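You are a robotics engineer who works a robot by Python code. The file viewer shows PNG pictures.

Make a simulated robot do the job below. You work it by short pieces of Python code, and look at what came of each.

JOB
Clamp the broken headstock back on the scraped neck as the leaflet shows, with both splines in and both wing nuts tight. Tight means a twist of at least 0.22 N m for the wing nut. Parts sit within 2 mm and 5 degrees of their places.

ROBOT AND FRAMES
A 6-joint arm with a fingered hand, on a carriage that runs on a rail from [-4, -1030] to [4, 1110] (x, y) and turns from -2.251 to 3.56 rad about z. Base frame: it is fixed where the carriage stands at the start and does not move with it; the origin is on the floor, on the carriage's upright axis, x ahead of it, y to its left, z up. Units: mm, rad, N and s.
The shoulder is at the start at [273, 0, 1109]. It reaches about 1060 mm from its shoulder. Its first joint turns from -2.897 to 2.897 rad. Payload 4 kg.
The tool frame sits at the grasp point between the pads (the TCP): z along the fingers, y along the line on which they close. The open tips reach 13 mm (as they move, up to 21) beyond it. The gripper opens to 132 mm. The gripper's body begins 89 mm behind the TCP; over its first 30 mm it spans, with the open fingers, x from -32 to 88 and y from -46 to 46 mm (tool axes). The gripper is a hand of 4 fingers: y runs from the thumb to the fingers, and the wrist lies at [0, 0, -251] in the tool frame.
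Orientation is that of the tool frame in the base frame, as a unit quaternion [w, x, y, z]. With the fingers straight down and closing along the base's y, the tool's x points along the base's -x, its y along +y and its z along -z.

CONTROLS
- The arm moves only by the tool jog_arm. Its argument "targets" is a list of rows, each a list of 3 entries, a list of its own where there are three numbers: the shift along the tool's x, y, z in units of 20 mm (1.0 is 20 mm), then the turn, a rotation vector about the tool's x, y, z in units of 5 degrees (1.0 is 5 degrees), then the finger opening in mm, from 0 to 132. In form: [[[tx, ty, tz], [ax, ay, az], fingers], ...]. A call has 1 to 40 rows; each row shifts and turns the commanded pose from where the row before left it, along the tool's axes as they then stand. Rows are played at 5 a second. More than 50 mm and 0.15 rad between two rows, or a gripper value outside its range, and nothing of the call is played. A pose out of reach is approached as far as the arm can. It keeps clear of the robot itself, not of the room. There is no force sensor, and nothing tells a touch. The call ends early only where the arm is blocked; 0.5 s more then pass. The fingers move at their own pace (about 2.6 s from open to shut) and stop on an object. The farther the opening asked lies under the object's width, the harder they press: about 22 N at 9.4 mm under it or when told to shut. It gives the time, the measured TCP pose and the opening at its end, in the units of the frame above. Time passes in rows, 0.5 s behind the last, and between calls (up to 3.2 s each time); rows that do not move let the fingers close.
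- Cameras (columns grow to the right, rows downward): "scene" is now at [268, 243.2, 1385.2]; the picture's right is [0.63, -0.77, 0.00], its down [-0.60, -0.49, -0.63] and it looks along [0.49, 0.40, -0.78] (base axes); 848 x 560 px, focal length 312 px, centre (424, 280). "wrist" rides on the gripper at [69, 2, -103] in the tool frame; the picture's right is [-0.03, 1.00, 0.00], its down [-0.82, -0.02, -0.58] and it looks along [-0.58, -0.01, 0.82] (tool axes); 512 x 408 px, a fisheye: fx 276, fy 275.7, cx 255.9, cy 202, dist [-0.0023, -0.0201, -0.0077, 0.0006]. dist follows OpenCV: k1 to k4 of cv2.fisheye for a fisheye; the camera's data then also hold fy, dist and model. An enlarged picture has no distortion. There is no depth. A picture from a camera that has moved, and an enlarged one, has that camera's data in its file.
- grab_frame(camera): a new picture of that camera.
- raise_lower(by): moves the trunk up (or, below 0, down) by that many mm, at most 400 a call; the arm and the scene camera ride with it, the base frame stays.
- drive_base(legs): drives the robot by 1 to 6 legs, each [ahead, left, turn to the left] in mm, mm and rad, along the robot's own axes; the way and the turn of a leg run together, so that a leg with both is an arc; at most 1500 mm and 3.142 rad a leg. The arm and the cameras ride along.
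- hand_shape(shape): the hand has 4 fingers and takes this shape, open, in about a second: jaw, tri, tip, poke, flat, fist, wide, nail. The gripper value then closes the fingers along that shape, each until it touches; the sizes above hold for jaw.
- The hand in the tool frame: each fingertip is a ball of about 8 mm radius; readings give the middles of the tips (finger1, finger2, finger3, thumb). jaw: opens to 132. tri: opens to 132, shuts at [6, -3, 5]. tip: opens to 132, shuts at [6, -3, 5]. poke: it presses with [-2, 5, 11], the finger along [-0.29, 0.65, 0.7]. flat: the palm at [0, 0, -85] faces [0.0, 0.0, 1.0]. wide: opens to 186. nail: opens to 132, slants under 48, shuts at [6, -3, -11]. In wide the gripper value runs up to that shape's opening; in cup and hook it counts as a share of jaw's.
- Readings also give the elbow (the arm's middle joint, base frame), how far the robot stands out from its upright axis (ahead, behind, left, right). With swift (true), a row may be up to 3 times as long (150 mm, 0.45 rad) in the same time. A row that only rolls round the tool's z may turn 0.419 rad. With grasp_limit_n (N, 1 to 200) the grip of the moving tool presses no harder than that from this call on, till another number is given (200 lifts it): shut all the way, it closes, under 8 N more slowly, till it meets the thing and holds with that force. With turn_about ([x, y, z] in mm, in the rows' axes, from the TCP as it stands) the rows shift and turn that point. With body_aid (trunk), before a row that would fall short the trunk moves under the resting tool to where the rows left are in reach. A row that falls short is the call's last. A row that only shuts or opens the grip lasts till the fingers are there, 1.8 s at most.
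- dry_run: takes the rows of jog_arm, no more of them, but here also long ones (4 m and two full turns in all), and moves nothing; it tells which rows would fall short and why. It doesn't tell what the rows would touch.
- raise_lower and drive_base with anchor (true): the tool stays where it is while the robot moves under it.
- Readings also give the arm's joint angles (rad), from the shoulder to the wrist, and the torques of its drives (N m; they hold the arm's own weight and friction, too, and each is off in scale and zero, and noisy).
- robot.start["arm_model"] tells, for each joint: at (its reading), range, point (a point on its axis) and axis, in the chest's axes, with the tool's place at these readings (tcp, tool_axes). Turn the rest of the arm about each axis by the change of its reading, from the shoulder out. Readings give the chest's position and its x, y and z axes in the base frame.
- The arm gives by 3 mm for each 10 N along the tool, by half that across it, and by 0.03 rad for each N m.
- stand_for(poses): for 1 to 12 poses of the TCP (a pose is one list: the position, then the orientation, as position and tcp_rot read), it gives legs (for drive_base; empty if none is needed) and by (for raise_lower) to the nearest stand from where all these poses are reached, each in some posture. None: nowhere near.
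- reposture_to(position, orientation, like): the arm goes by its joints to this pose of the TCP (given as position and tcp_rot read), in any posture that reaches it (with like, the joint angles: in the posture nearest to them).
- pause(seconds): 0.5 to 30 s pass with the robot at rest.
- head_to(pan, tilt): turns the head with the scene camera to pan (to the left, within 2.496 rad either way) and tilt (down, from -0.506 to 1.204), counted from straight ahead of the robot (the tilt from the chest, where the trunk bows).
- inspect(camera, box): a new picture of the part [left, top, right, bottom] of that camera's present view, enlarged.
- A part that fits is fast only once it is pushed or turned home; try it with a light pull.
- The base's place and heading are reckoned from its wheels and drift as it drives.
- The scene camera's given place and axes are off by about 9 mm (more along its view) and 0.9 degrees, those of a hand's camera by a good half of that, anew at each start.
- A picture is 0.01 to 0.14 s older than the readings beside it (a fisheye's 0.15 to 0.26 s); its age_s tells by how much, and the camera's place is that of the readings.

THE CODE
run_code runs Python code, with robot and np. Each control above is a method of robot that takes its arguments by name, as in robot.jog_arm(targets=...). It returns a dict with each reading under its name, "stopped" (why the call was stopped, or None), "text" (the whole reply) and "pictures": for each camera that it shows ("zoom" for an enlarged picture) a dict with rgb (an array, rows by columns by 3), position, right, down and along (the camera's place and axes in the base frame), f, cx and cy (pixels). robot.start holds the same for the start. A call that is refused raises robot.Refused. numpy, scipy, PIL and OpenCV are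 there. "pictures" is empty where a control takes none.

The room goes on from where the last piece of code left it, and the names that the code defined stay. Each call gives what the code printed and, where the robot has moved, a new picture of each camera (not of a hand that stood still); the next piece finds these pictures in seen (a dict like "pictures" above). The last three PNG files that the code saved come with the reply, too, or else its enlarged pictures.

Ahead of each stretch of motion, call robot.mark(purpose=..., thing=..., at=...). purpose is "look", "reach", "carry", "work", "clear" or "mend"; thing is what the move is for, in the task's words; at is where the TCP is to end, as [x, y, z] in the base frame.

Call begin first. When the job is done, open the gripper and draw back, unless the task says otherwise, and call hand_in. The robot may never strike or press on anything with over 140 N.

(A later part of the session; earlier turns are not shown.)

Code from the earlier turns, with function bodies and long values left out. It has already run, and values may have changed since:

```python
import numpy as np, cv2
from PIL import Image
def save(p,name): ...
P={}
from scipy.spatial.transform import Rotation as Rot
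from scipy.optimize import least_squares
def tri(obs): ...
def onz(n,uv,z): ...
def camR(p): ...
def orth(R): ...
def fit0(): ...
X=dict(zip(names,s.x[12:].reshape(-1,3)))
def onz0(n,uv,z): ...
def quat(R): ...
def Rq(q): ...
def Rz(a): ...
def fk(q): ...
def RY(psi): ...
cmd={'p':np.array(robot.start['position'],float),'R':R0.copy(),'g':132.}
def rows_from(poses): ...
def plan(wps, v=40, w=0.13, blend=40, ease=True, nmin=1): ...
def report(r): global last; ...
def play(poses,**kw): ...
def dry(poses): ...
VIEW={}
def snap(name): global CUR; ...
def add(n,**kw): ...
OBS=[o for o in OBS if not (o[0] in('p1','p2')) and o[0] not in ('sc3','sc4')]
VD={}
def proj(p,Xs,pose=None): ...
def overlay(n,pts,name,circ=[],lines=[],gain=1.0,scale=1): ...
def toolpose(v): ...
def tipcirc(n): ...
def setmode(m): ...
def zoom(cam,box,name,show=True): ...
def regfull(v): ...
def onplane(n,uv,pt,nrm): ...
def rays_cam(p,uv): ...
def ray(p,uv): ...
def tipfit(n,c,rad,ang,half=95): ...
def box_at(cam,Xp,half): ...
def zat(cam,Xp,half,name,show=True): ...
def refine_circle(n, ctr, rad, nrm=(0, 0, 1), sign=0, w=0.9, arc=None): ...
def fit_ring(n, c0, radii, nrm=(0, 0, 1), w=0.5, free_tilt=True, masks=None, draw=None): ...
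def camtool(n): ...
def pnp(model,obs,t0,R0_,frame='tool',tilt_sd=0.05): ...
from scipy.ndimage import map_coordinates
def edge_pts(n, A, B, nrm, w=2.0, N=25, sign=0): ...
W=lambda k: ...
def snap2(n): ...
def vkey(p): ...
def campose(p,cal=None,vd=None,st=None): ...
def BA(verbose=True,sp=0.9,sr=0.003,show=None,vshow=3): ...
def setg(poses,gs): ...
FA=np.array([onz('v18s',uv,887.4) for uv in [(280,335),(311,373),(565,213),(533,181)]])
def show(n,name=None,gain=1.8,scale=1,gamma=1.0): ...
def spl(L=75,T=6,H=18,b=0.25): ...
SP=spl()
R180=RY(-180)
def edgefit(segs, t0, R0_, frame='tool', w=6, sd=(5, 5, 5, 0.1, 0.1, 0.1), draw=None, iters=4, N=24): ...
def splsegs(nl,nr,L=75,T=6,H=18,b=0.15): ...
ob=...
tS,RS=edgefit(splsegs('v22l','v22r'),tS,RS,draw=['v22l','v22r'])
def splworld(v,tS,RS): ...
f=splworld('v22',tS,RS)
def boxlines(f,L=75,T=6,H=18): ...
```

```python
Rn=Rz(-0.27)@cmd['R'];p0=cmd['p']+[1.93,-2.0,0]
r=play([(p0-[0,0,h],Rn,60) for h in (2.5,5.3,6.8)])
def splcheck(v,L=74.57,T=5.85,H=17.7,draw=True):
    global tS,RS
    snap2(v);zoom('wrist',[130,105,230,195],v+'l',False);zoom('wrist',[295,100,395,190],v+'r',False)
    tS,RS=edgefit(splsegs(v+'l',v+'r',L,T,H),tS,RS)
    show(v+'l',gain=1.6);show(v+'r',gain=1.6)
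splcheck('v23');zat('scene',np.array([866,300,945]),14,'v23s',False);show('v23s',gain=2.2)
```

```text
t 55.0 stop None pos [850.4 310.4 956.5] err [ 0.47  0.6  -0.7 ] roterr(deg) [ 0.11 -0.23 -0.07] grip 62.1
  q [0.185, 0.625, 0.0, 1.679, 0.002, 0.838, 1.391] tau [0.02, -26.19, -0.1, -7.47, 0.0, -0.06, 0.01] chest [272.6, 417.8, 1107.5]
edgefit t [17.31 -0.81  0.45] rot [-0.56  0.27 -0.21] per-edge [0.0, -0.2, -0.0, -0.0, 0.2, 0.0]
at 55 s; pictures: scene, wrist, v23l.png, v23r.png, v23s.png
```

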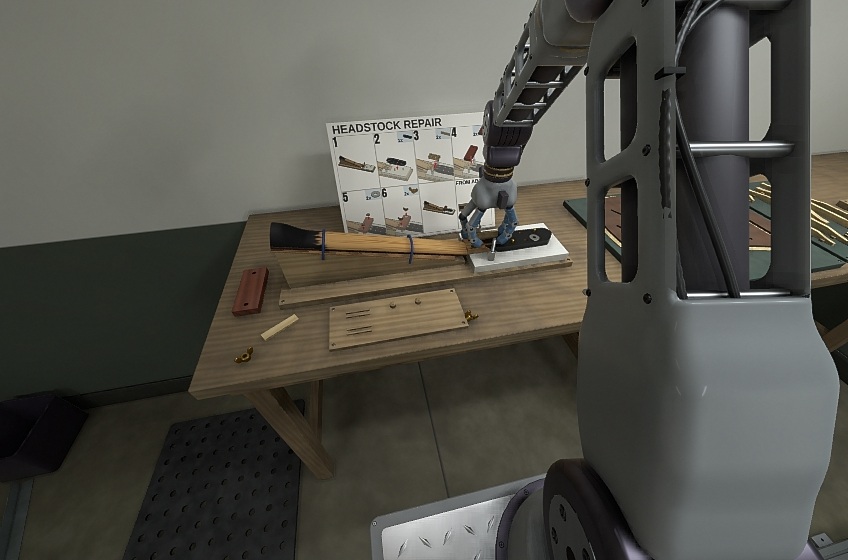

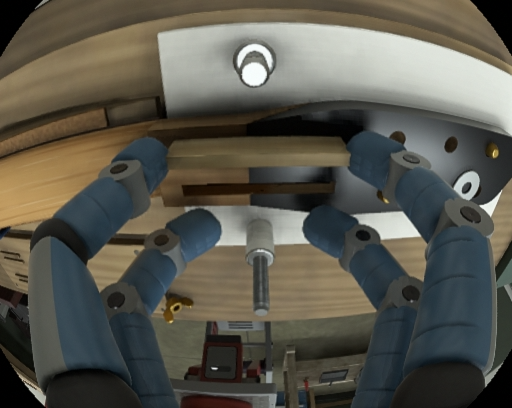

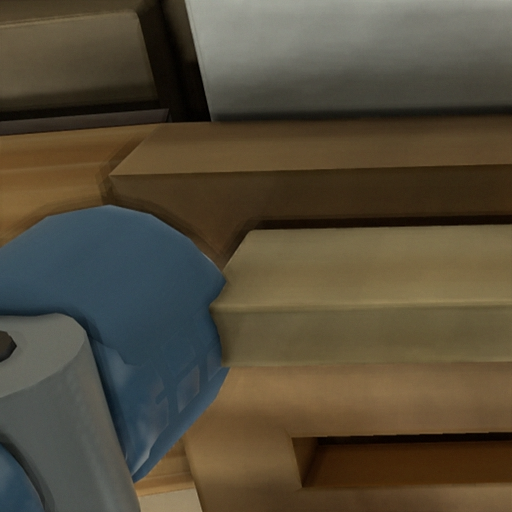

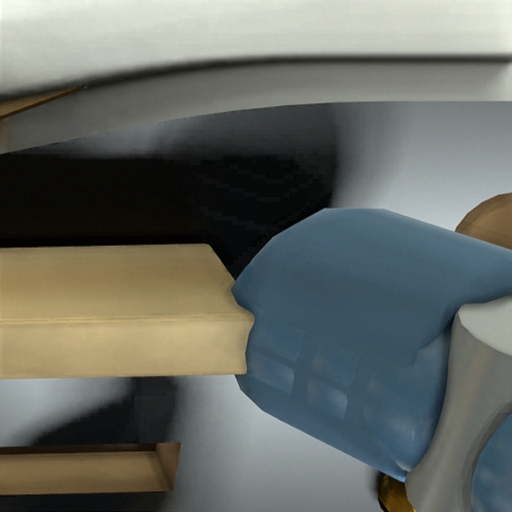

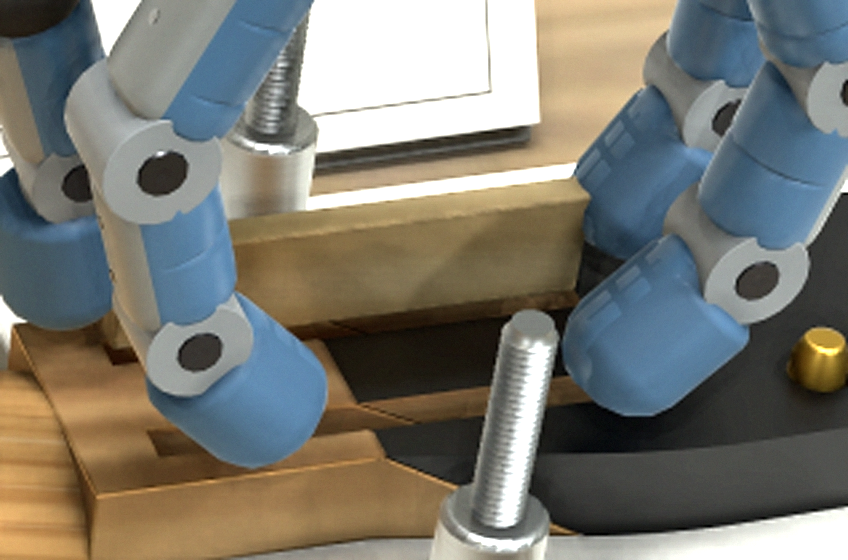

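```python
add('v23l',k1b=(291,437),k1a=(301,488),kb2=(110,176));add('v23r',m1b=(180,442),m1a=(173,491))
zoom('wrist',[225,38,285,98],'v23b',False);zoom('wrist',[232,225,292,325],'v23f',False)
for k,n in(('sB','v23b'),('sF','v23f')):
    uv,rr,c=refine_circle(n,X[k],2.7,w=1.2,sign=-1);print(k,uv,rr);add(n,**{k:uv})
add('v23s',sF=(532,323),k1a=(157,453),k1b=(148,431),k2a=(113,365),kb2=(14,325),kb1=(93,494),p1=(826,337))
def locate(v,quiet=False):
    # pose of one wrist view from the known landmarks
    ob=[o for o in OBS if vkey(P[o[1]])==v and o[0] in X]
    def f(x):
        VD[v]=x;return np.r_[np.concatenate([proj(P[n],X[k])[0]-uv for k,n,uv in ob])/1.0,x[:3]/1.0,x[3:]/0.003]
    s=least_squares(f,np.zeros(6),loss='soft_l1',f_scale=2,x_scale=[1,1,1,.003,.003,.003]);VD[v]=s.x
    print(v,'corr',s.x[:3],np.degrees(s.x[3:]),'res',{k:np.round(e,1).tolist() for (k,n,uv),e in zip(ob,s.fun[:-6].reshape(-1,2)) if not quiet or np.linalg.norm(e)>2})
locate('v23')
for k,n,uv in OBS:
    if n=='v23s': print(k,(proj(P[n],X[k])[0]-uv).round(1),end=' ')
def splfit(v,sn,L=74.57,T=5.85,H=17.7,draw=None):
    p,R=toolpose(v);a=T/2-0.15
    S=splsegs(v+'l',v+'r',L,T,H)+[(sn,(a,-10,0.15),(a,33,0.15)),(sn,(-a,0,H-0.15),(-a,33,H-0.15))]
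    t,Rw_=edgefit(S,p+R@tS,R@RS,frame='world',draw=draw);f=lambda m:t+Rw_@np.array(m,float)
    print('tool',p,'cmd',cmd['p']);print('foot L',f((0,-L/2,H)),'foot R',f((0,L/2,H)),'top mid',f((0,0,0)));return f
f=splfit('v23','v23s',draw=['v23s'])
```

```text
sB (np.float64(252.10551366982688), np.float64(327.76613425808046)) 2.9880507703685906
sF (np.float64(251.16551848349522), np.float64(427.4393644129606)) 3.058622313825155
v23 corr [1.43 0.88 0.06] [-0.26 -0.24 -0.03] res {'k1b': [0.8, -0.0], 'k1a': [0.5, -1.6], 'kb2': [0.1, -2.0], 'm1b': [-0.4, 0.2], 'm1a': [-1.2, -1.4], 'sB': [-0.3, 0.4], 'sF': [0.7, 8.7]}
sF [-1.3  0.6] k1a [1.5 3.7] k1b [-2.4  0.1] k2a [-0.9  0.2] kb2 [-2.2 -0.6] kb1 [2.  1.1] p1 [-2.5  0.9] edgefit t [869.33 311.51 956.01] rot [0.63 0.23 0.28] per-edge [-0.2, 0.0, -0.6, 0.0, 0.3, 0.5, -0.1, -0.5]
tool [852.15 311.09 956.56] cmd [849.93 309.8  957.2 ]
foot L [869.9  348.77 938.27] foot R [869.38 274.21 938.36] top mid [869.33 311.51 956.01]
at 55 s; pictures: e0.png
```

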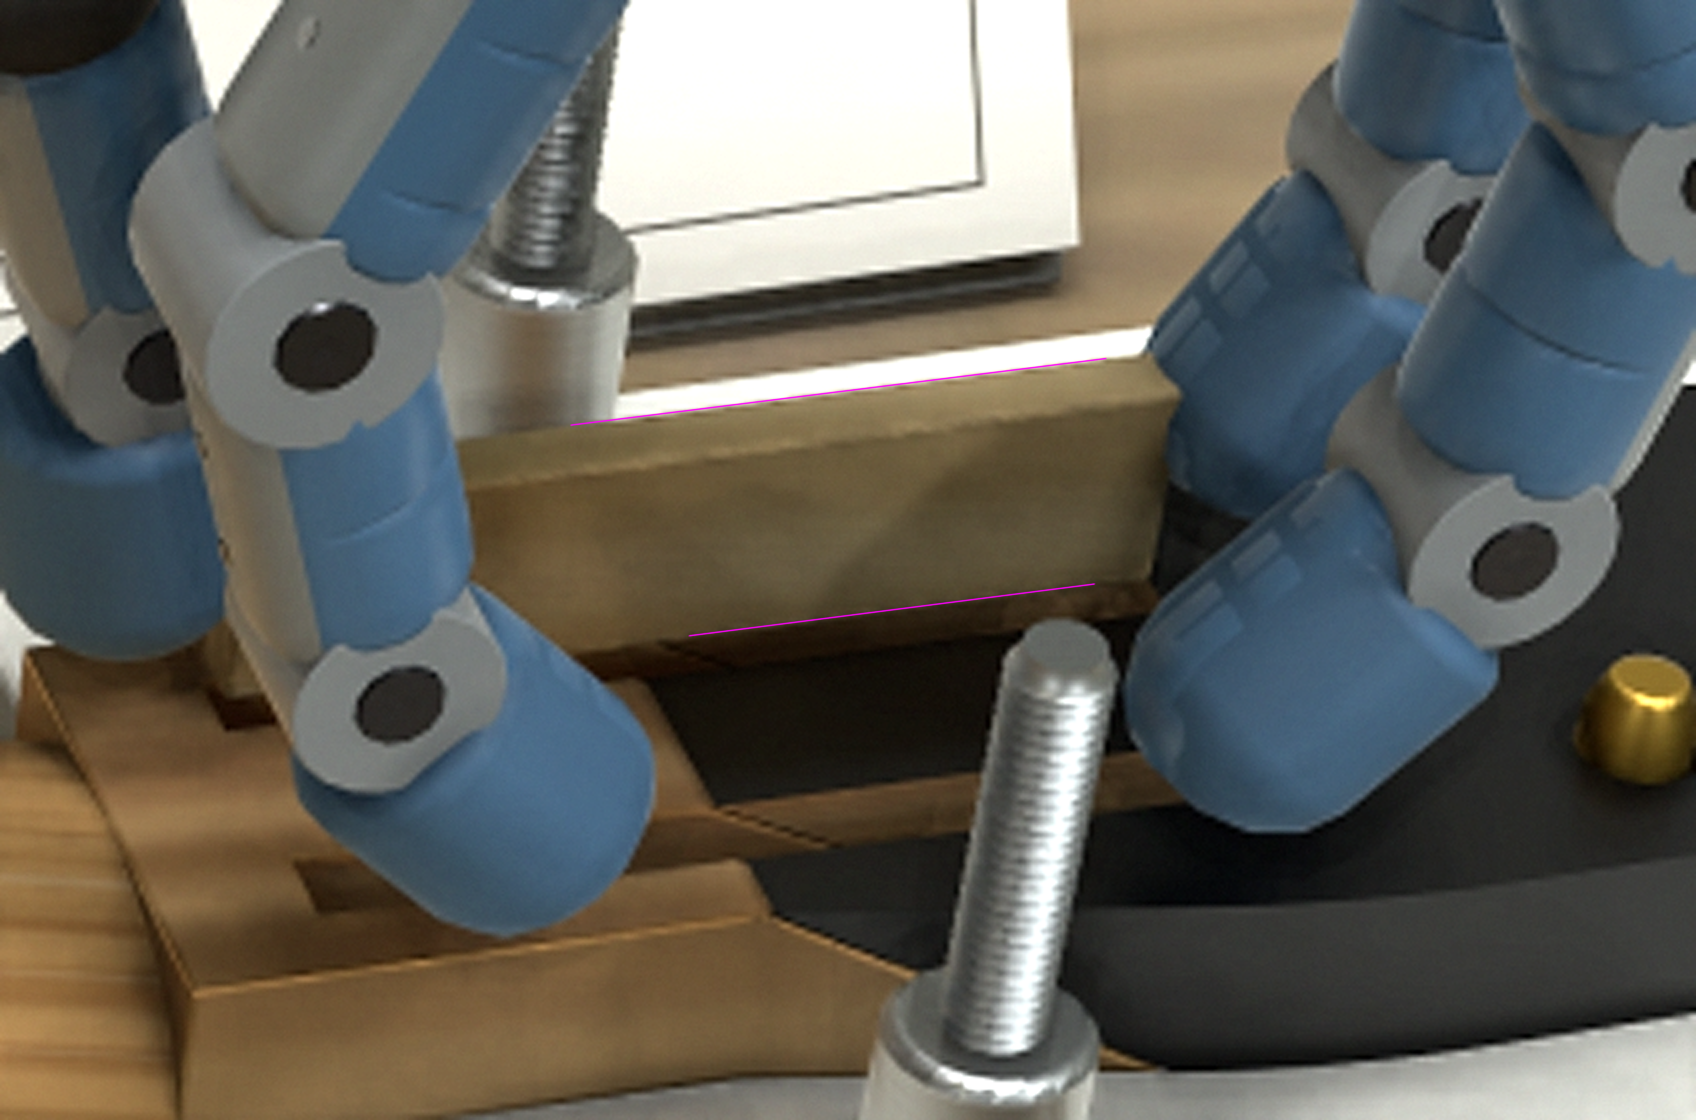

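```python
OBS[:]=[o for o in OBS if not(o[1]=='v23f')]
locate('v23');f=splfit('v23','v23s')
SL=[[X['k2a'],X['k2b'],X['m2b'],X['m2a'],X['k2a']],[X['k1a'],X['k1b'],X['m1b'],X['m1a'],X['k1a']]]
overlay('v23l',[],'o1',lines=SL,gain=2,scale=2);overlay('v23f',[X['sF']],'o2',[(X['sF'],3)],gain=2)
for v in('v22','v23'): t,R=fk(VIEW[v]['q']);print(t+VIEW[v]['chest'],np.degrees(Rot.from_matrix(R@R180.T).as_rotvec()))
```

```text
v23 corr [ 1.39  0.91 -0.19] [-0.25 -0.24 -0.06] res {'k1b': [0.6, 0.9], 'k1a': [0.4, -0.6], 'kb2': [-0.6, -1.4], 'm1b': [0.6, 0.9], 'm1a': [-0.3, -0.6], 'sB': [-0.2, 0.2]}
edgefit t [869.38 311.61 955.92] rot [0.46 0.08 0.21] per-edge [-0.3, -0.0, -0.2, -0.0, 0.2, 0.3, -0.0, -0.4]
tool [852.11 311.12 956.31] cmd [849.93 309.8  957.2 ]
foot L [869.86 348.82 938.07] foot R [869.4  274.25 938.37] top mid [869.38 311.61 955.92]
[846.41 312.62 962.56] [ 0.07 -0.11  0.08]
[849.36 310.28 954.79] [ 0.09 -0.   -0.38]
at 55 s; pictures: o1.png, o2.png
```

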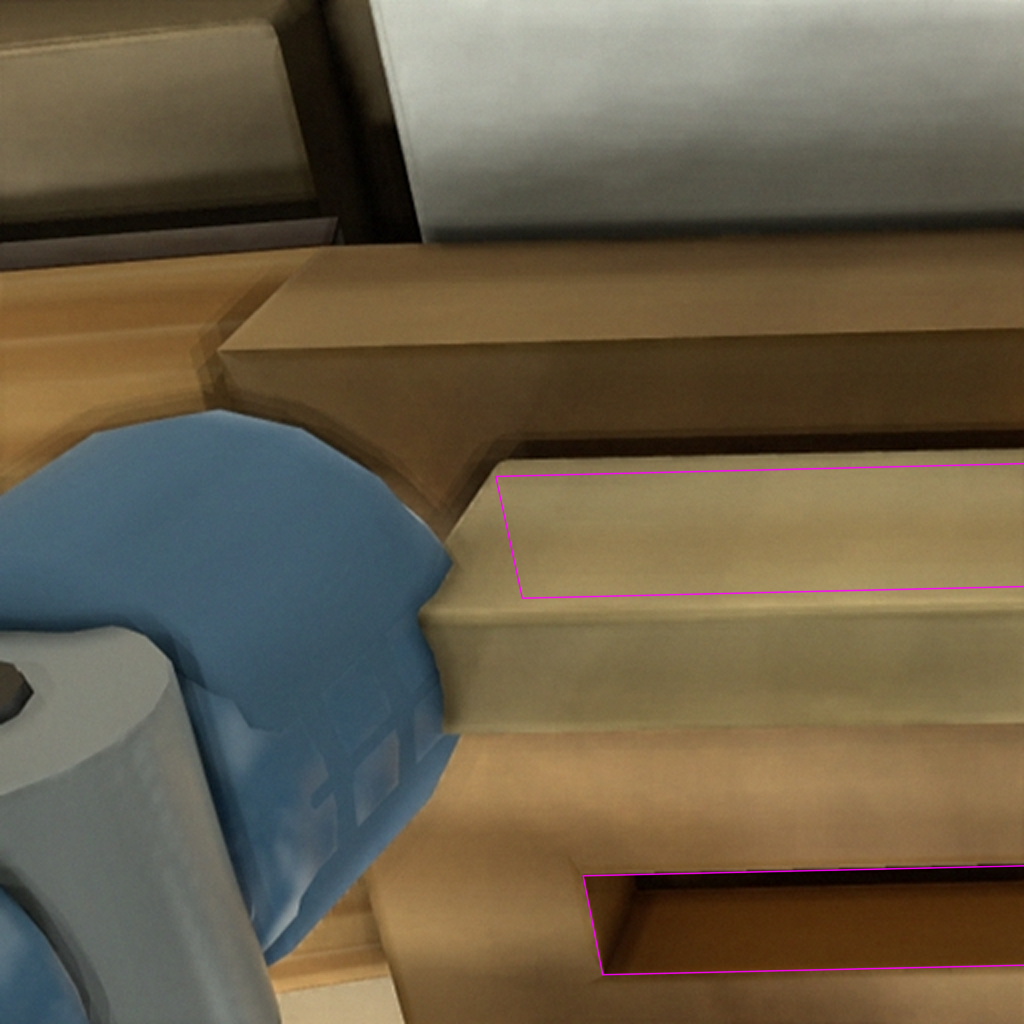

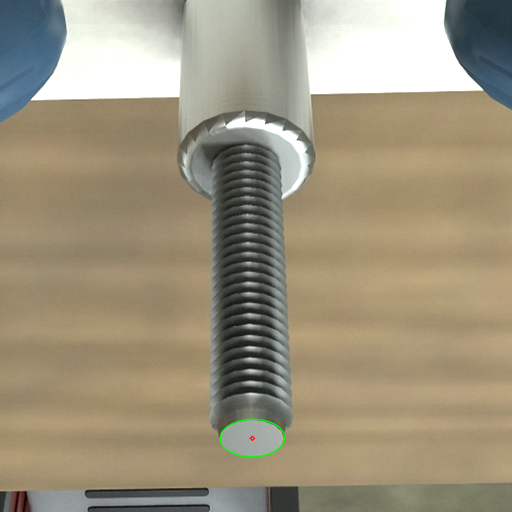

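```python
add('v23f',sF=(252,438))
p0=cmd['p'].copy();Rn=cmd['R']
r=play([(p0+[-0.6,0,-0.3],Rn,60),(p0+[-1.2,0,-0.6],Rn,60),(p0+[-1.6,0,-0.9],Rn,60)])
splcheck('v24');zat('scene',np.array([866,300,945]),14,'v24s',False);show('v24s',gain=2.2)
```

```text
t 56.1 stop None pos [849.3 310.7 957. ] err [0.97 0.9  0.7 ] roterr(deg) [ 0.11 -0.23 -0.07] grip 61.4
  q [0.185, 0.62, 0.0, 1.686, 0.002, 0.833, 1.391] tau [-0.08, -25.69, -0.09, -7.88, -0.02, 0.02, 0.02] chest [272.7, 417.8, 1107.4]
edgefit t [17.43 -0.62  0.58] rot [ 0.09  0.35 -0.15] per-edge [0.0, -0.2, -0.1, 0.0, 0.0, 0.0]
at 56 s; pictures: scene, wrist, v24l.png, v24r.png, v24s.png
```

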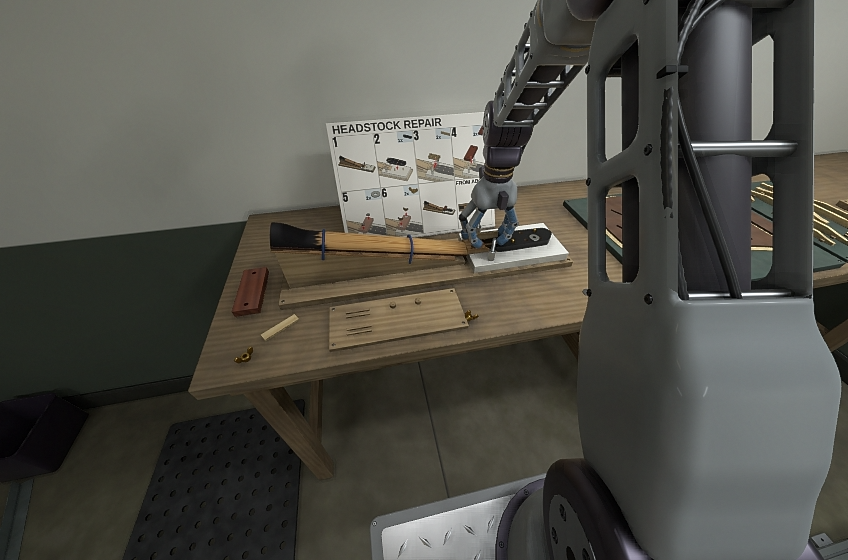

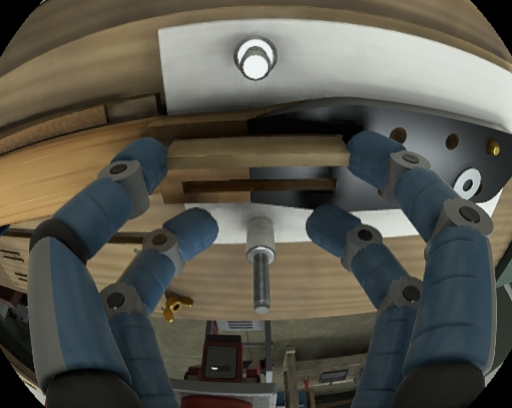

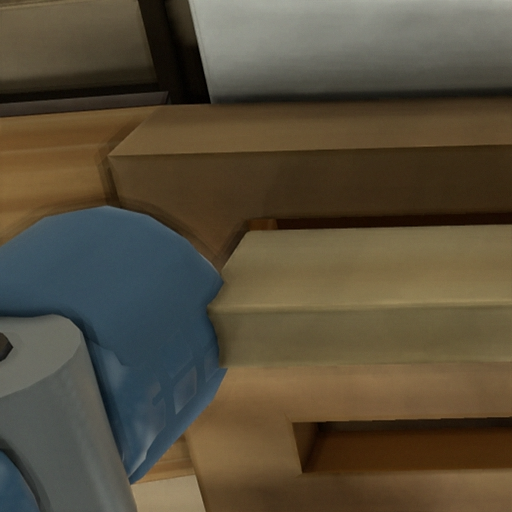

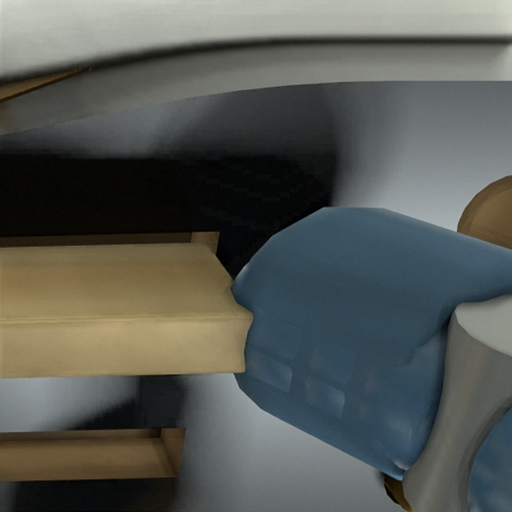

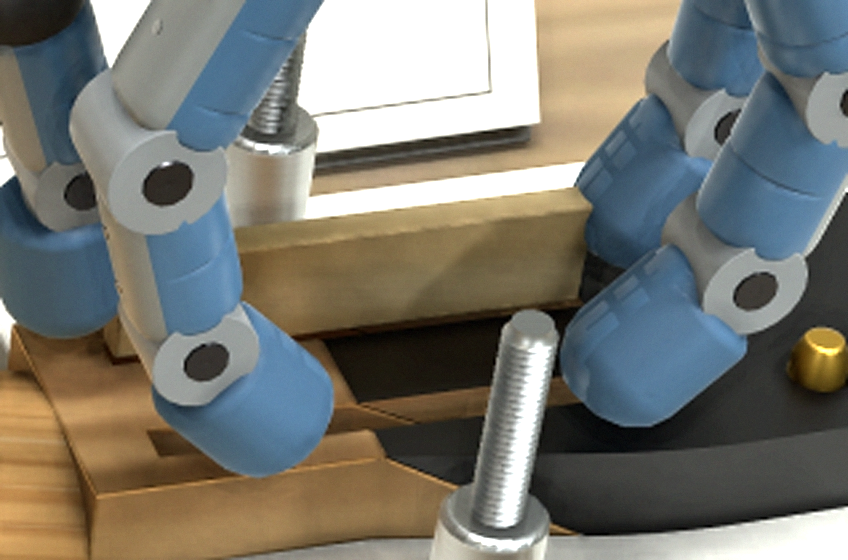

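```python
add('v24l',k1b=(292,422),k1a=(302,473),kb2=(109,156),k2b=(249,219));add('v24r',m1b=(185,428),m1a=(177,477),m2b=(219,231))
zoom('wrist',[225,32,285,92],'v24b',False)
uv,rr,c=refine_circle('v24b',X['sB'],3.0,w=1.2,sign=-1);add('v24b',sB=uv)
locate('v24');f=splfit('v24','v24s')
```

```text
v24 corr [ 0.54  1.1  -0.4 ] [-0.18 -0.22 -0.11] res {'k1b': [0.3, 0.3], 'k1a': [0.1, -0.5], 'kb2': [-0.0, -1.4], 'k2b': [-0.6, 0.4], 'm1b': [0.6, 0.2], 'm1a': [0.6, -0.6], 'm2b': [-0.5, 0.8], 'sB': [-0.1, 0.2]}
edgefit t [867.39 311.96 955.82] rot [0.36 0.32 0.15] per-edge [-0.3, -0.1, -0.9, 0.2, 0.2, 1.0, -0.1, -0.6]
tool [850.15 311.61 956.6 ] cmd [848.33 309.8  956.3 ]
foot L [868.01 349.36 938.38] foot R [867.47 274.79 937.86] top mid [867.39 311.96 955.82]
at 56 s; pictures: 232_zoom.png
```

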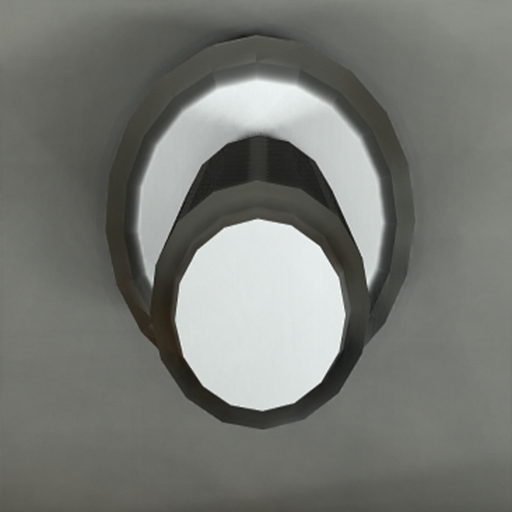

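```python
p0=cmd['p'].copy()
r=play([(p0+[0,-0.5,-0.7],Rn,60),(p0+[0,-0.6,-2],Rn,60),(p0+[0,-0.6,-3.5],Rn,60)])
splcheck('v25');zat('scene',np.array([866,300,945]),14,'v25s',False);show('v25s',gain=2.2)
```

```text
t 57.2 stop None pos [848.4 309.4 953.9] err [0.07 0.2  1.1 ] roterr(deg) [ 0.11 -0.23 -0.07] grip 60.6
  q [0.187, 0.625, 0.0, 1.689, 0.002, 0.827, 1.389] tau [-0.25, -25.85, -0.04, -7.57, -0.03, 0.02, 0.0] chest [272.6, 417.8, 1107.4]
edgefit t [18.02 -0.36 -1.03] rot [ 1.2  -0.67  0.6 ] per-edge [-0.0, 0.1, 0.0, 0.1, -0.0, 0.1]
at 57 s; pictures: scene, wrist, v25l.png, v25r.png, v25s.png
```

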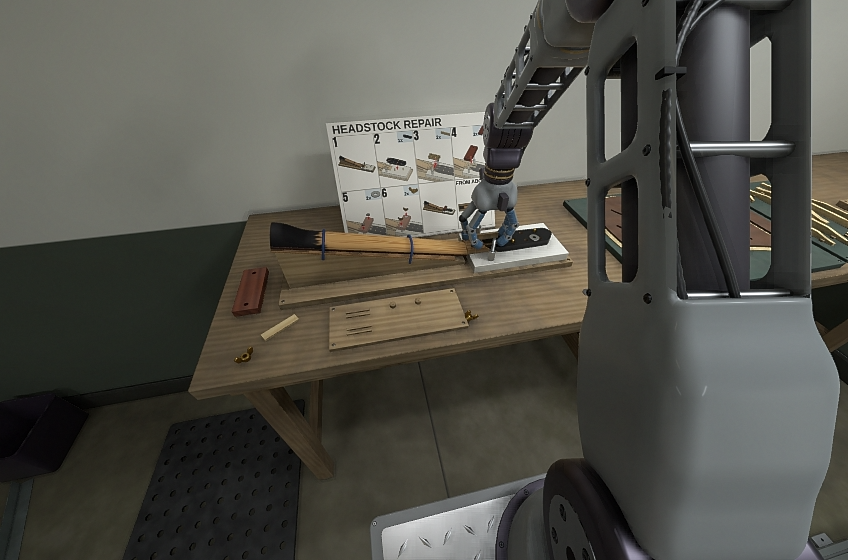

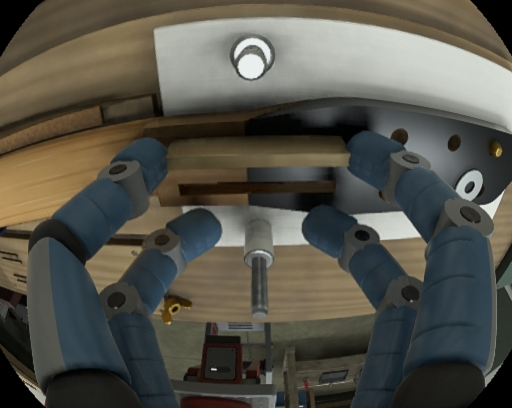

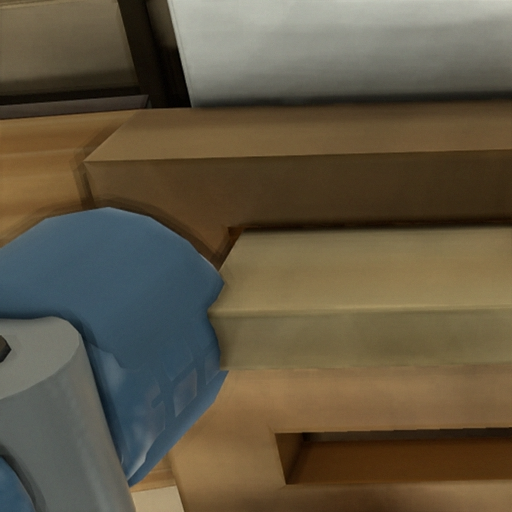

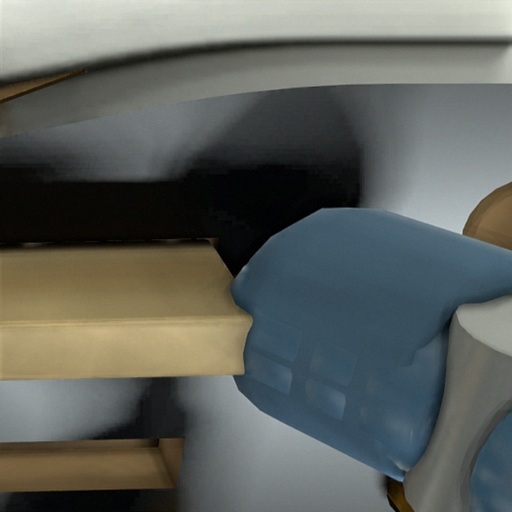

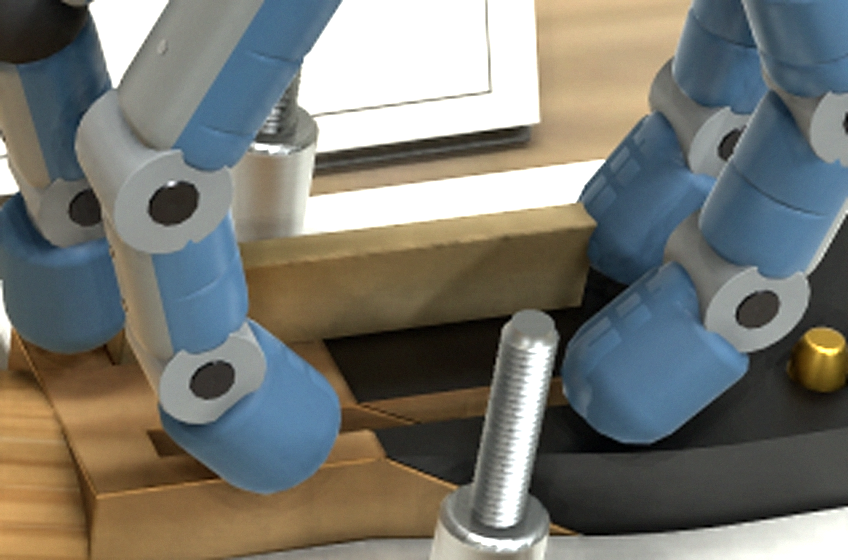

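```python
p0=cmd['p'].copy()
r=play([(p0+[0,0.2,-1.5],Rn,60),(p0+[0,0.3,-3.0],Rn,60),(p0+[0,0.3,-3.0],Rn,60),(p0+[0,0.3,-3.0],Rn,86)]);print(r['fingertips'])
snap2('v26');zoom('wrist',[130,90,390,210],'v26a',False);show('v26a',gain=1.6);zat('scene',np.array([866,300,945]),14,'v26s',False);show('v26s',gain=2.2)
```

```text
t 59.5 stop None pos [848.8 309.  951. ] err [ 0.47 -0.5   1.2 ] roterr(deg) [-0.   -0.23 -0.07] grip 88.3
  q [0.187, 0.63, 0.0, 1.691, 0.002, 0.82, 1.389] tau [-0.08, -25.36, -0.12, -7.56, -0.01, 0.03, 0.01] chest [272.6, 417.8, 1107.5]
[[18.8, 52.1, 4.6], [-18.4, 51.5, 6.2], [-18.0, -51.9, 6.0], [18.5, -52.1, 5.8]]
at 60 s; pictures: scene, wrist, v26a.png, v26s.png
```

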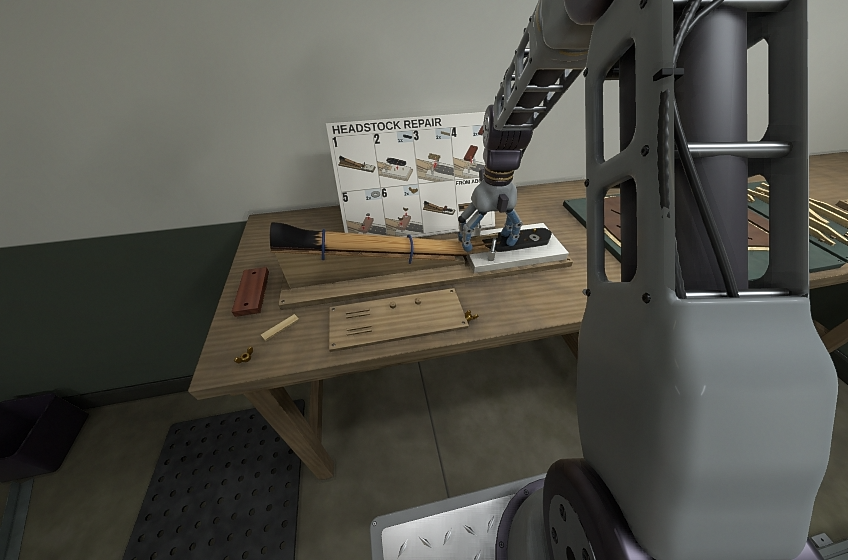

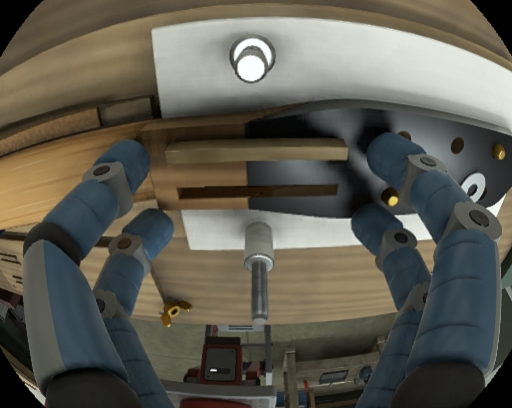

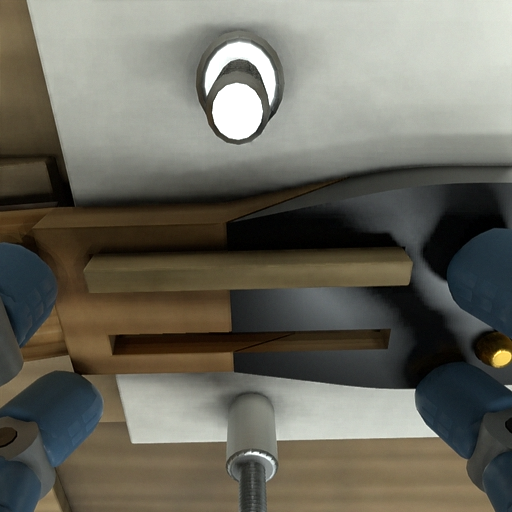

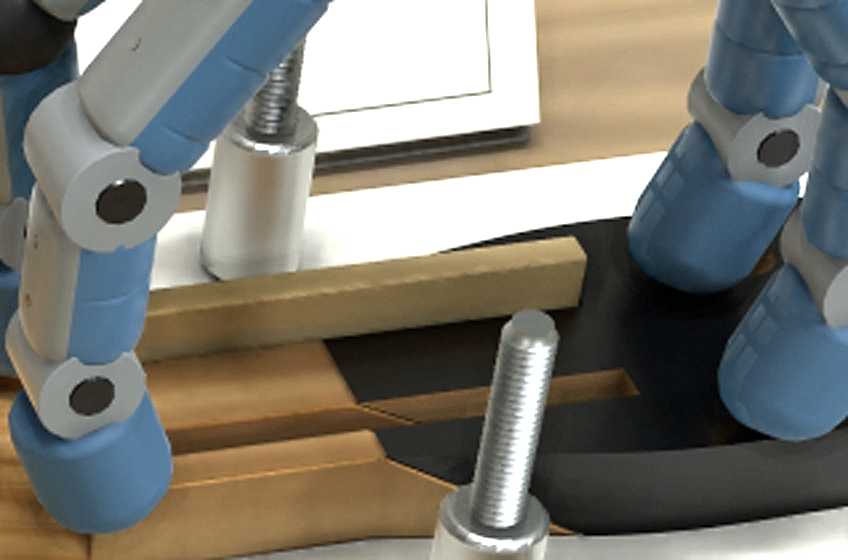

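```python
def vert(n,uv,xy):
    o,d=ray(P[n],uv);k=((np.array(xy)-o[:2])@d[:2])/(d[:2]@d[:2]);return o+k*d
print('spline top front right',vert('v26s',(586,258),(864.7,274.2)),'back',vert('v26s',(577,237),(870.5,274.2)))
print('floor (v15e)',onplane('v15e',(146,190),X['m1a'],np.array([0,1,0.])),'floor (v22l)',onplane('v22l',(303,203),X['k2a'],np.array([1,0,0.])),'floor v22r',onplane('v22r',(186,225),X['m2a'],np.array([1,0,0.])))
print('sleeve top',vert('v15c',(263,370),X['sF'][:2]),vert('v22f',(256,196),X['sF'][:2]),vert('v15f',(180,420),X['sB'][:2]))
zoom('scene',[560,120,680,200],'tmp',False)
zoom('scene',[405,140,475,190],'lf34');zoom('scene',[440,115,500,170],'lf4')
```

```text
spline top front right [864.69 274.18 945.67] back [870.13 273.51 945.67]
floor (v15e) [844.76 273.44 928.25] floor (v22l) [864.75 349.71 927.91] floor v22r [864.35 273.43 928.38]
sleeve top [806.38 311.66 946.51] [806.33 311.54 946.58] [906.18 311.81 947.93]
at 60 s; pictures: lf34.png, lf4.png
```

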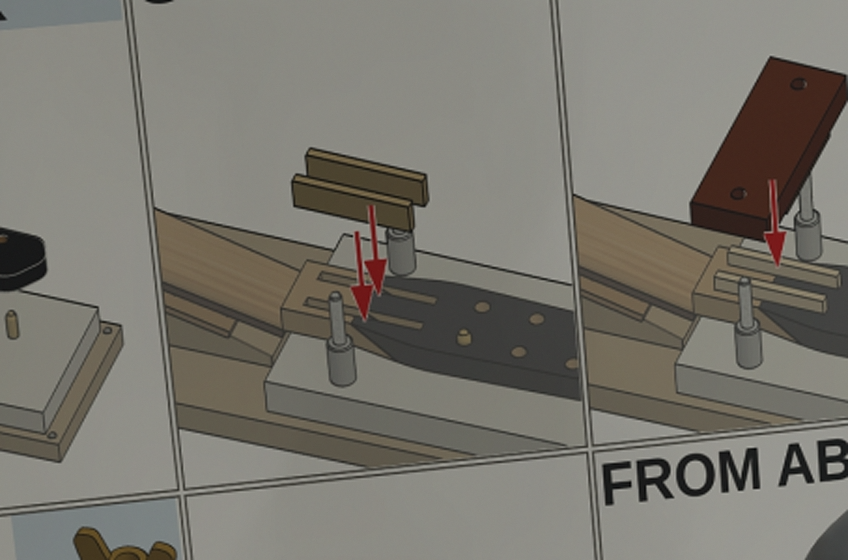

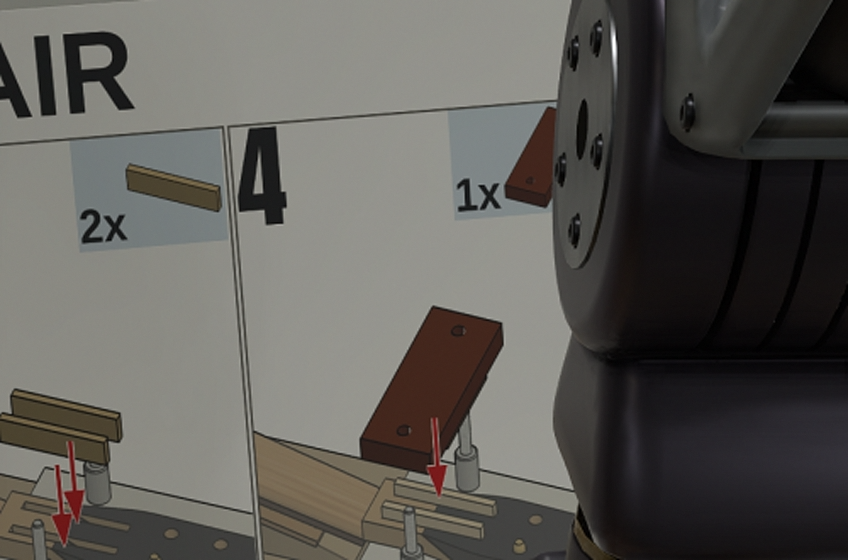

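```python
def toolray(n,uv):
    p,R=toolpose(P[n]['view']);o,d=ray(P[n],uv);return R.T@(o-p),R.T@d
def tooltri(obs):
    A=np.zeros((3,3));b=np.zeros(3);L=[]
    for n,uv in obs:
        o,d=toolray(n,uv);M=np.eye(3)-np.outer(d,d);A+=M;b+=M@o;L.append((M,o))
    Y=np.linalg.solve(A,b);return Y,[round(float(np.linalg.norm(M@(Y-o))),1) for M,o in L]
print('top outer -y',tooltri([('v9s',(768,115)),('v19s',(307,147))]))
print('top outer +y',tooltri([('v9s',(790,95)),('v19s',(418,118))]))
print('bot outer -y',tooltri([('v9s',(720,190)),('v19s',(347,284))]))
for uv in [(100,513),(203,430)]: print('wing top',onz('v18s',uv,881.4+22))
print(X['nutL'])
print('cradle',onz('a1',(556,183),898.5),onz('v16_scene',(290,289),898.5))
zoom('scene',[225,210,345,320],'v26c',False);show('v26c',gain=1.8)
```

```text
top outer -y (array([ -52.34,   -6.26, -135.3 ]), [1.3, 1.3])
top outer +y (array([ -53.33,    6.72, -134.76]), [0.3, 0.3])
bot outer -y (array([ -53.63,   -6.95, -105.64]), [0.3, 0.3])
wing top [657.88 852.96 903.4 ]
wing top [677.85 832.75 903.4 ]
[670.48 846.14 890.72]
cradle [827.32 775.57 898.5 ] [827.03 776.67 898.5 ]
at 60 s; pictures: v26c.png
```

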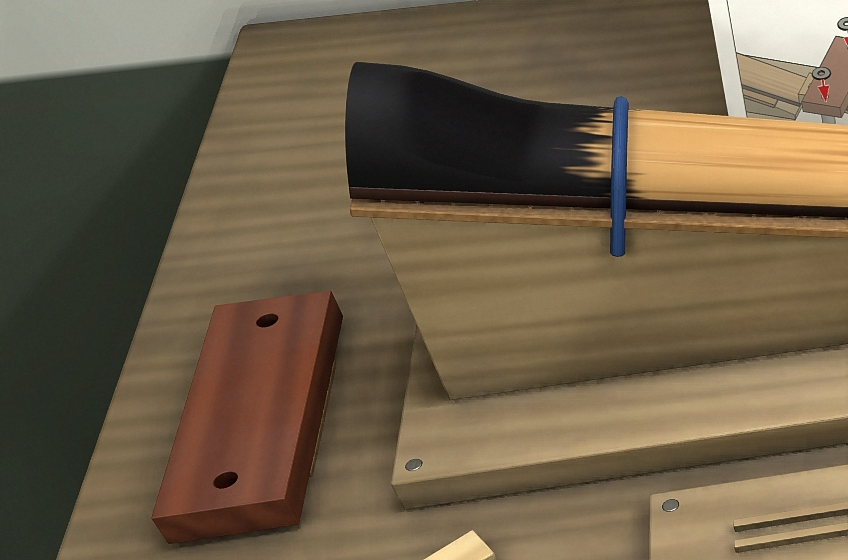

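```python
print(refine_circle('v16s3',X['nutL'],4.4,w=1.5)[1], refine_circle('v16s3',X['nutL'],8.0,w=1.5)[1])
cN=X['nutL'].copy()
prof={'ti':((474,208),(326,322)),'to':((522,171),(281,368)),'ol':((542,222),(292,383))}
def wing_rz(yaw,ht,uv,n='v16s3'):
    u=np.array([np.cos(yaw),np.sin(yaw),0]);nr=np.array([u[1],-u[0],0]);nr=nr if nr@(campose(P[n])[0]-cN)>0 else -nr
    Y=onplane(n,uv,cN+nr*ht,nr)-cN;return np.array([Y@u,Y[2]+cN[2]-881.4])
for yaw in (-40,-45,-50):
    print(yaw,[wing_rz(np.radians(yaw),2,uv).round(1).tolist() for uv in [(474,208),(522,171),(535,185),(542,222),(500,280)]],'|',[wing_rz(np.radians(yaw),2,uv).round(1).tolist() for uv in [(326,322),(281,368),(292,383),(335,400),(395,375)]])
for n,uv,xx in [('v19_wrist',(427,162),28.5),('v19_wrist',(402,238),-7.5),('v22_wrist',(411,159),28.5),('v19_wrist',(478,218),28.5),('v22_wrist',(468,213),28.5),('v17_wrist',(357,152),28.5),('v17_wrist',(431,204),28.5)]:
    o,d=toolray(n,uv);print(n,o+d*(xx-o[0])/d[0])
```

```text
4.377792266242367 7.901752912145788
-40 [[10.5, 16.9], [17.9, 15.9], [18.3, 12.0], [16.4, 5.5], [8.1, 2.7]] | [[-11.4, 20.0], [-18.7, 19.3], [-18.7, 15.7], [-16.1, 7.6], [-8.8, 3.1]]
-45 [[10.5, 17.9], [17.7, 17.6], [18.0, 13.8], [16.2, 7.1], [8.1, 3.5]] | [[-11.0, 18.9], [-18.2, 17.5], [-18.3, 13.9], [-15.7, 6.0], [-8.5, 2.3]]
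-50 [[10.5, 18.9], [17.6, 19.3], [17.9, 15.5], [16.1, 8.7], [8.1, 4.3]] | [[-10.8, 17.8], [-17.8, 15.7], [-17.9, 12.2], [-15.3, 4.5], [-8.2, 1.4]]
v19_wrist [ 28.5   57.31 -20.28]
v19_wrist [ -7.5   58.68 -18.71]
v22_wrist [ 28.5   50.62 -19.33]
v19_wrist [ 28.5   57.27 -51.48]
v22_wrist [ 28.5   54.14 -49.55]
v17_wrist [ 28.5   31.58 -14.89]
v17_wrist [ 28.5   43.41 -44.62]
at 60 s; pictures: none, as the robot has not moved
```

```python
cFA=FA.mean(0);dFA=(FA[0]+FA[1]-FA[2]-FA[3])/2;psiF=np.degrees(np.arctan2(-dFA[0],dFA[1]));RF=RY(psiF)
gF=cFA+22.5*RF[:,0]-1.3*RF[:,1];gF[2]=881.4+13.3;print(psiF,gF)
p0=cmd['p'].copy()
ps=plan([(p0+[0,0,62],Rn,82),([765,410,1015],RY(-125),82),([715,590,995],RY(-50),82),(gF+[0,-8,50],RY(psiF-6),82),(gF+[0,0,36],RF,82)],v=26,w=0.148,blend=25)
ps=setg(ps,[86,86,86,82]);dry(ps)
robot.mark(purpose='mend',thing='spline that fell flat',at=[float(v) for v in gF])
r=play(ps);print(r['fingertips'])
snap2('v27');zoom('wrist',[150,140,380,270],'v27a',False);show('v27a',gain=1.6);zoom('scene',[225,290,335,365],'v27s',False);show('v27s')
```

```text
33.94987501333709 [713.62 776.55 894.7 ]
30 rows: every row is in reach
fingertips at the last pose, as now bent (base frame): [[671.0, 809.0, 924.0], [701.0, 829.0, 923.0], [758.0, 744.0, 924.0], [729.0, 723.0, 925.0]]
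t 66.0 stop None pos [713.1 777.  929.2] err [-0.52  0.45 -1.5 ] roterr(deg) [ 0.18 -0.19 -0.01] grip 80.8
  q [-0.684, 0.628, 0.0, 1.766, -0.002, 0.744, -1.477] tau [0.24, -25.43, -0.11, -6.83, 0.03, -0.01, -0.01] chest [272.6, 417.7, 1107.5]
[[17.7, 49.2, 4.2], [-18.2, 49.3, 5.0], [-18.1, -48.8, 5.9], [17.6, -49.2, 5.2]]
at 66 s; pictures: scene, wrist, v27a.png, v27s.png
```

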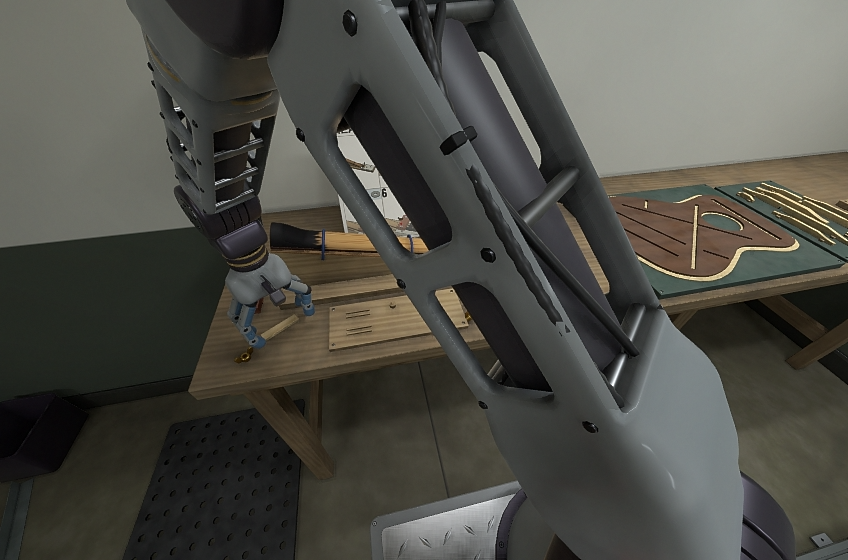

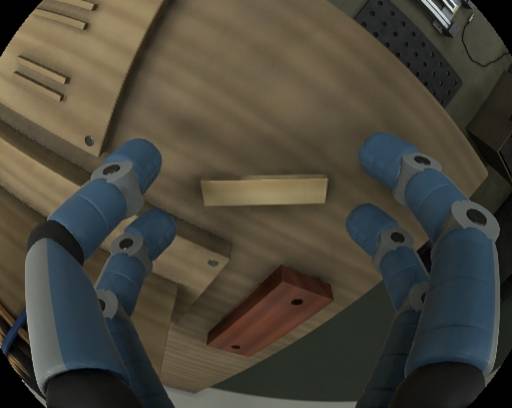

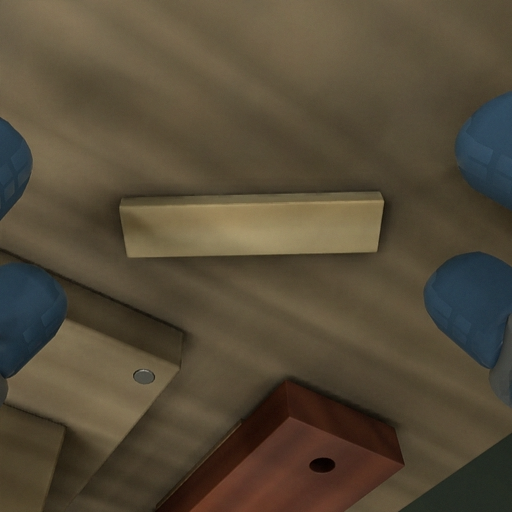

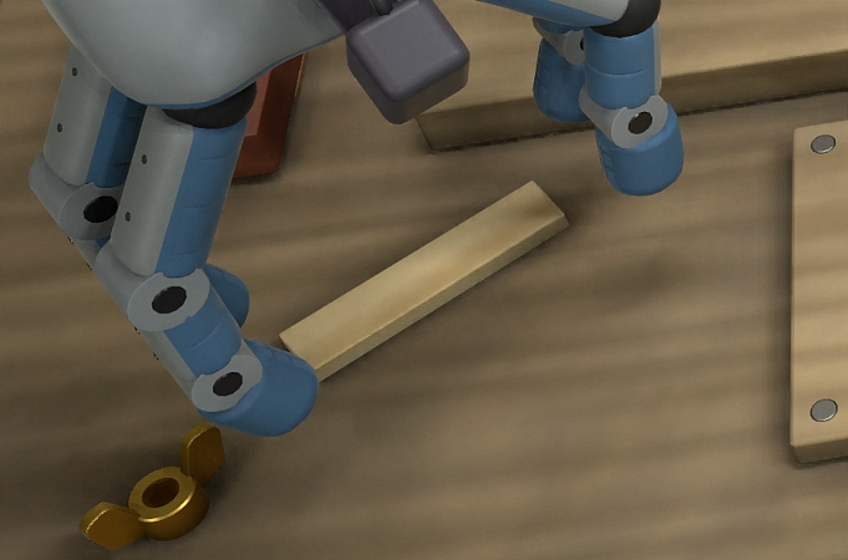

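```python
zoom('wrist',[185,160,275,225],'v27l',False);zoom('wrist',[255,158,345,223],'v27r',False);zoom('wrist',[60,110,120,170],'v27c',False)
LS,TS,HH=74.57,5.85,17.7
def flatsegs(nl,nr,b=0.15,near=True,ends=(3,HH-1.5)):
    a=TS/2-b;l=LS/2-b;S=[]
    for n,sg in((nl,-1),(nr,1)):
        S+=[(n,(-a,sg*(l-1.5),HH-b),(-a,sg*5,HH-b)),(n,(-a,sg*l,ends[0]),(-a,sg*l,ends[1]))]
        if near: S+=[(n,(a,sg*(l-3),b),(a,sg*5,b))]
    return S
RSf=np.array([[0,0,-1],[0,1,0],[1,0,0.]])
SP=spl(LS,TS,HH)
ob=[('flt','v27a',(119,207)),('frt','v27a',(384,200)),('flb','v27a',(127,258)),('frb','v27a',(377,251)),('nlt','v27a',(123,198)),('nrt','v27a',(381,192))]
tS,RS=pnp(SP,ob,[-14,0,46],RSf,tilt_sd=0.01)
tS,RS=edgefit(flatsegs('v27l','v27r'),tS,RS,sd=(5,5,5,0.02,0.01,0.01));print('rel rot',np.degrees(Rot.from_matrix(RS@RSf.T).as_rotvec()))
uv,rr,c=refine_circle('v27c',X['sc3'],3.3,w=2,sign=0);print(uv,rr)
add('v27a',js2=(144,376),bh1=(322,465));add('v27c',sc3=uv);locate('v27')
p,R=toolpose('v27');print('tool',p,'cmd',cmd['p'],'spline mid',p+R@(tS+RS@[0,0,HH/2]));print('wing tip in tool',R.T@(np.array([683.8,832.8,899])-p))
overlay('v27c',[X['sc3']],'o1',gain=1.5)
```

```text
pnp t [-15.15   3.01  44.77] drot [ 0.03 -0.16 -0.38] rms px 0.49 sd [0.31 0.22 0.48 0.49 0.55 0.87]
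edgefit t [-15.49   2.8   45.17] rot [ -0.26 -89.79  -0.03] per-edge [-0.0, 0.0, -0.0, 0.0, -0.0, 0.0]
rel rot [-0.15  0.21 -0.18]
(np.float64(285.51583708299086), np.float64(283.8570836625675)) 3.499509096028496
v27 corr [-0.35 -2.53  0.95] [ 0.01 -0.03 -0.22] res {'js2': [0.4, 0.7], 'bh1': [-0.6, 0.1], 'sc3': [-0.1, -0.3]}
tool [712.76 774.19 930.15] cmd [713.62 776.55 930.7 ] spline mid [731.6  790.22 885.07]
wing tip in tool [-8.33 64.8  31.23]
at 66 s; pictures: o1.png
```

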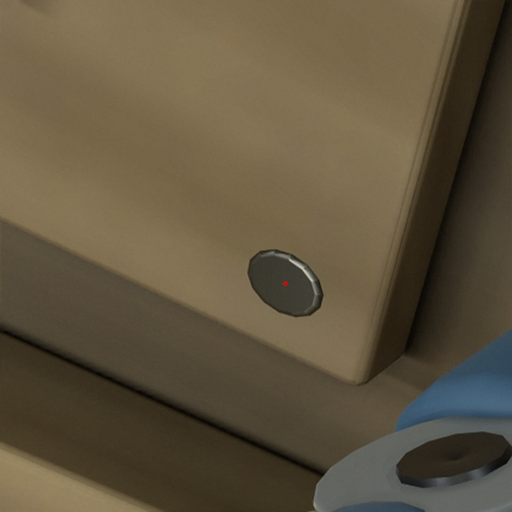

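```python
p0=cmd['p']+cmd['R']@np.array([-1.5,2.6,0]);Rn=cmd['R']
r=play([(p0-[0,0,h],Rn,82) for h in (4,12,20,26,31,34,35.8)]);print(r['fingertips'])
snap2('v28');zoom('wrist',[160,195,260,275],'v28l',False);zoom('wrist',[265,192,365,272],'v28r',False);show('v28l');show('v28r');zoom('scene',[225,290,335,365],'v28s',False);show('v28s')
```

```text
t 67.6 stop None pos [713.9 778.9 894.8] err [ 0.49 -0.65 -0.1 ] roterr(deg) [ 0.18 -0.19 -0.34] grip 80.8
  q [-0.688, 0.688, 0.0, 1.768, 0.0, 0.681, -1.471] tau [0.71, -24.7, -0.19, -5.65, -0.06, 0.29, 0.0] chest [272.6, 417.8, 1107.5]
[[17.7, 49.2, 4.2], [-18.2, 49.3, 5.0], [-18.3, -49.1, 4.8], [17.6, -49.2, 5.2]]
at 68 s; pictures: scene, wrist, v28l.png, v28r.png, v28s.png
```

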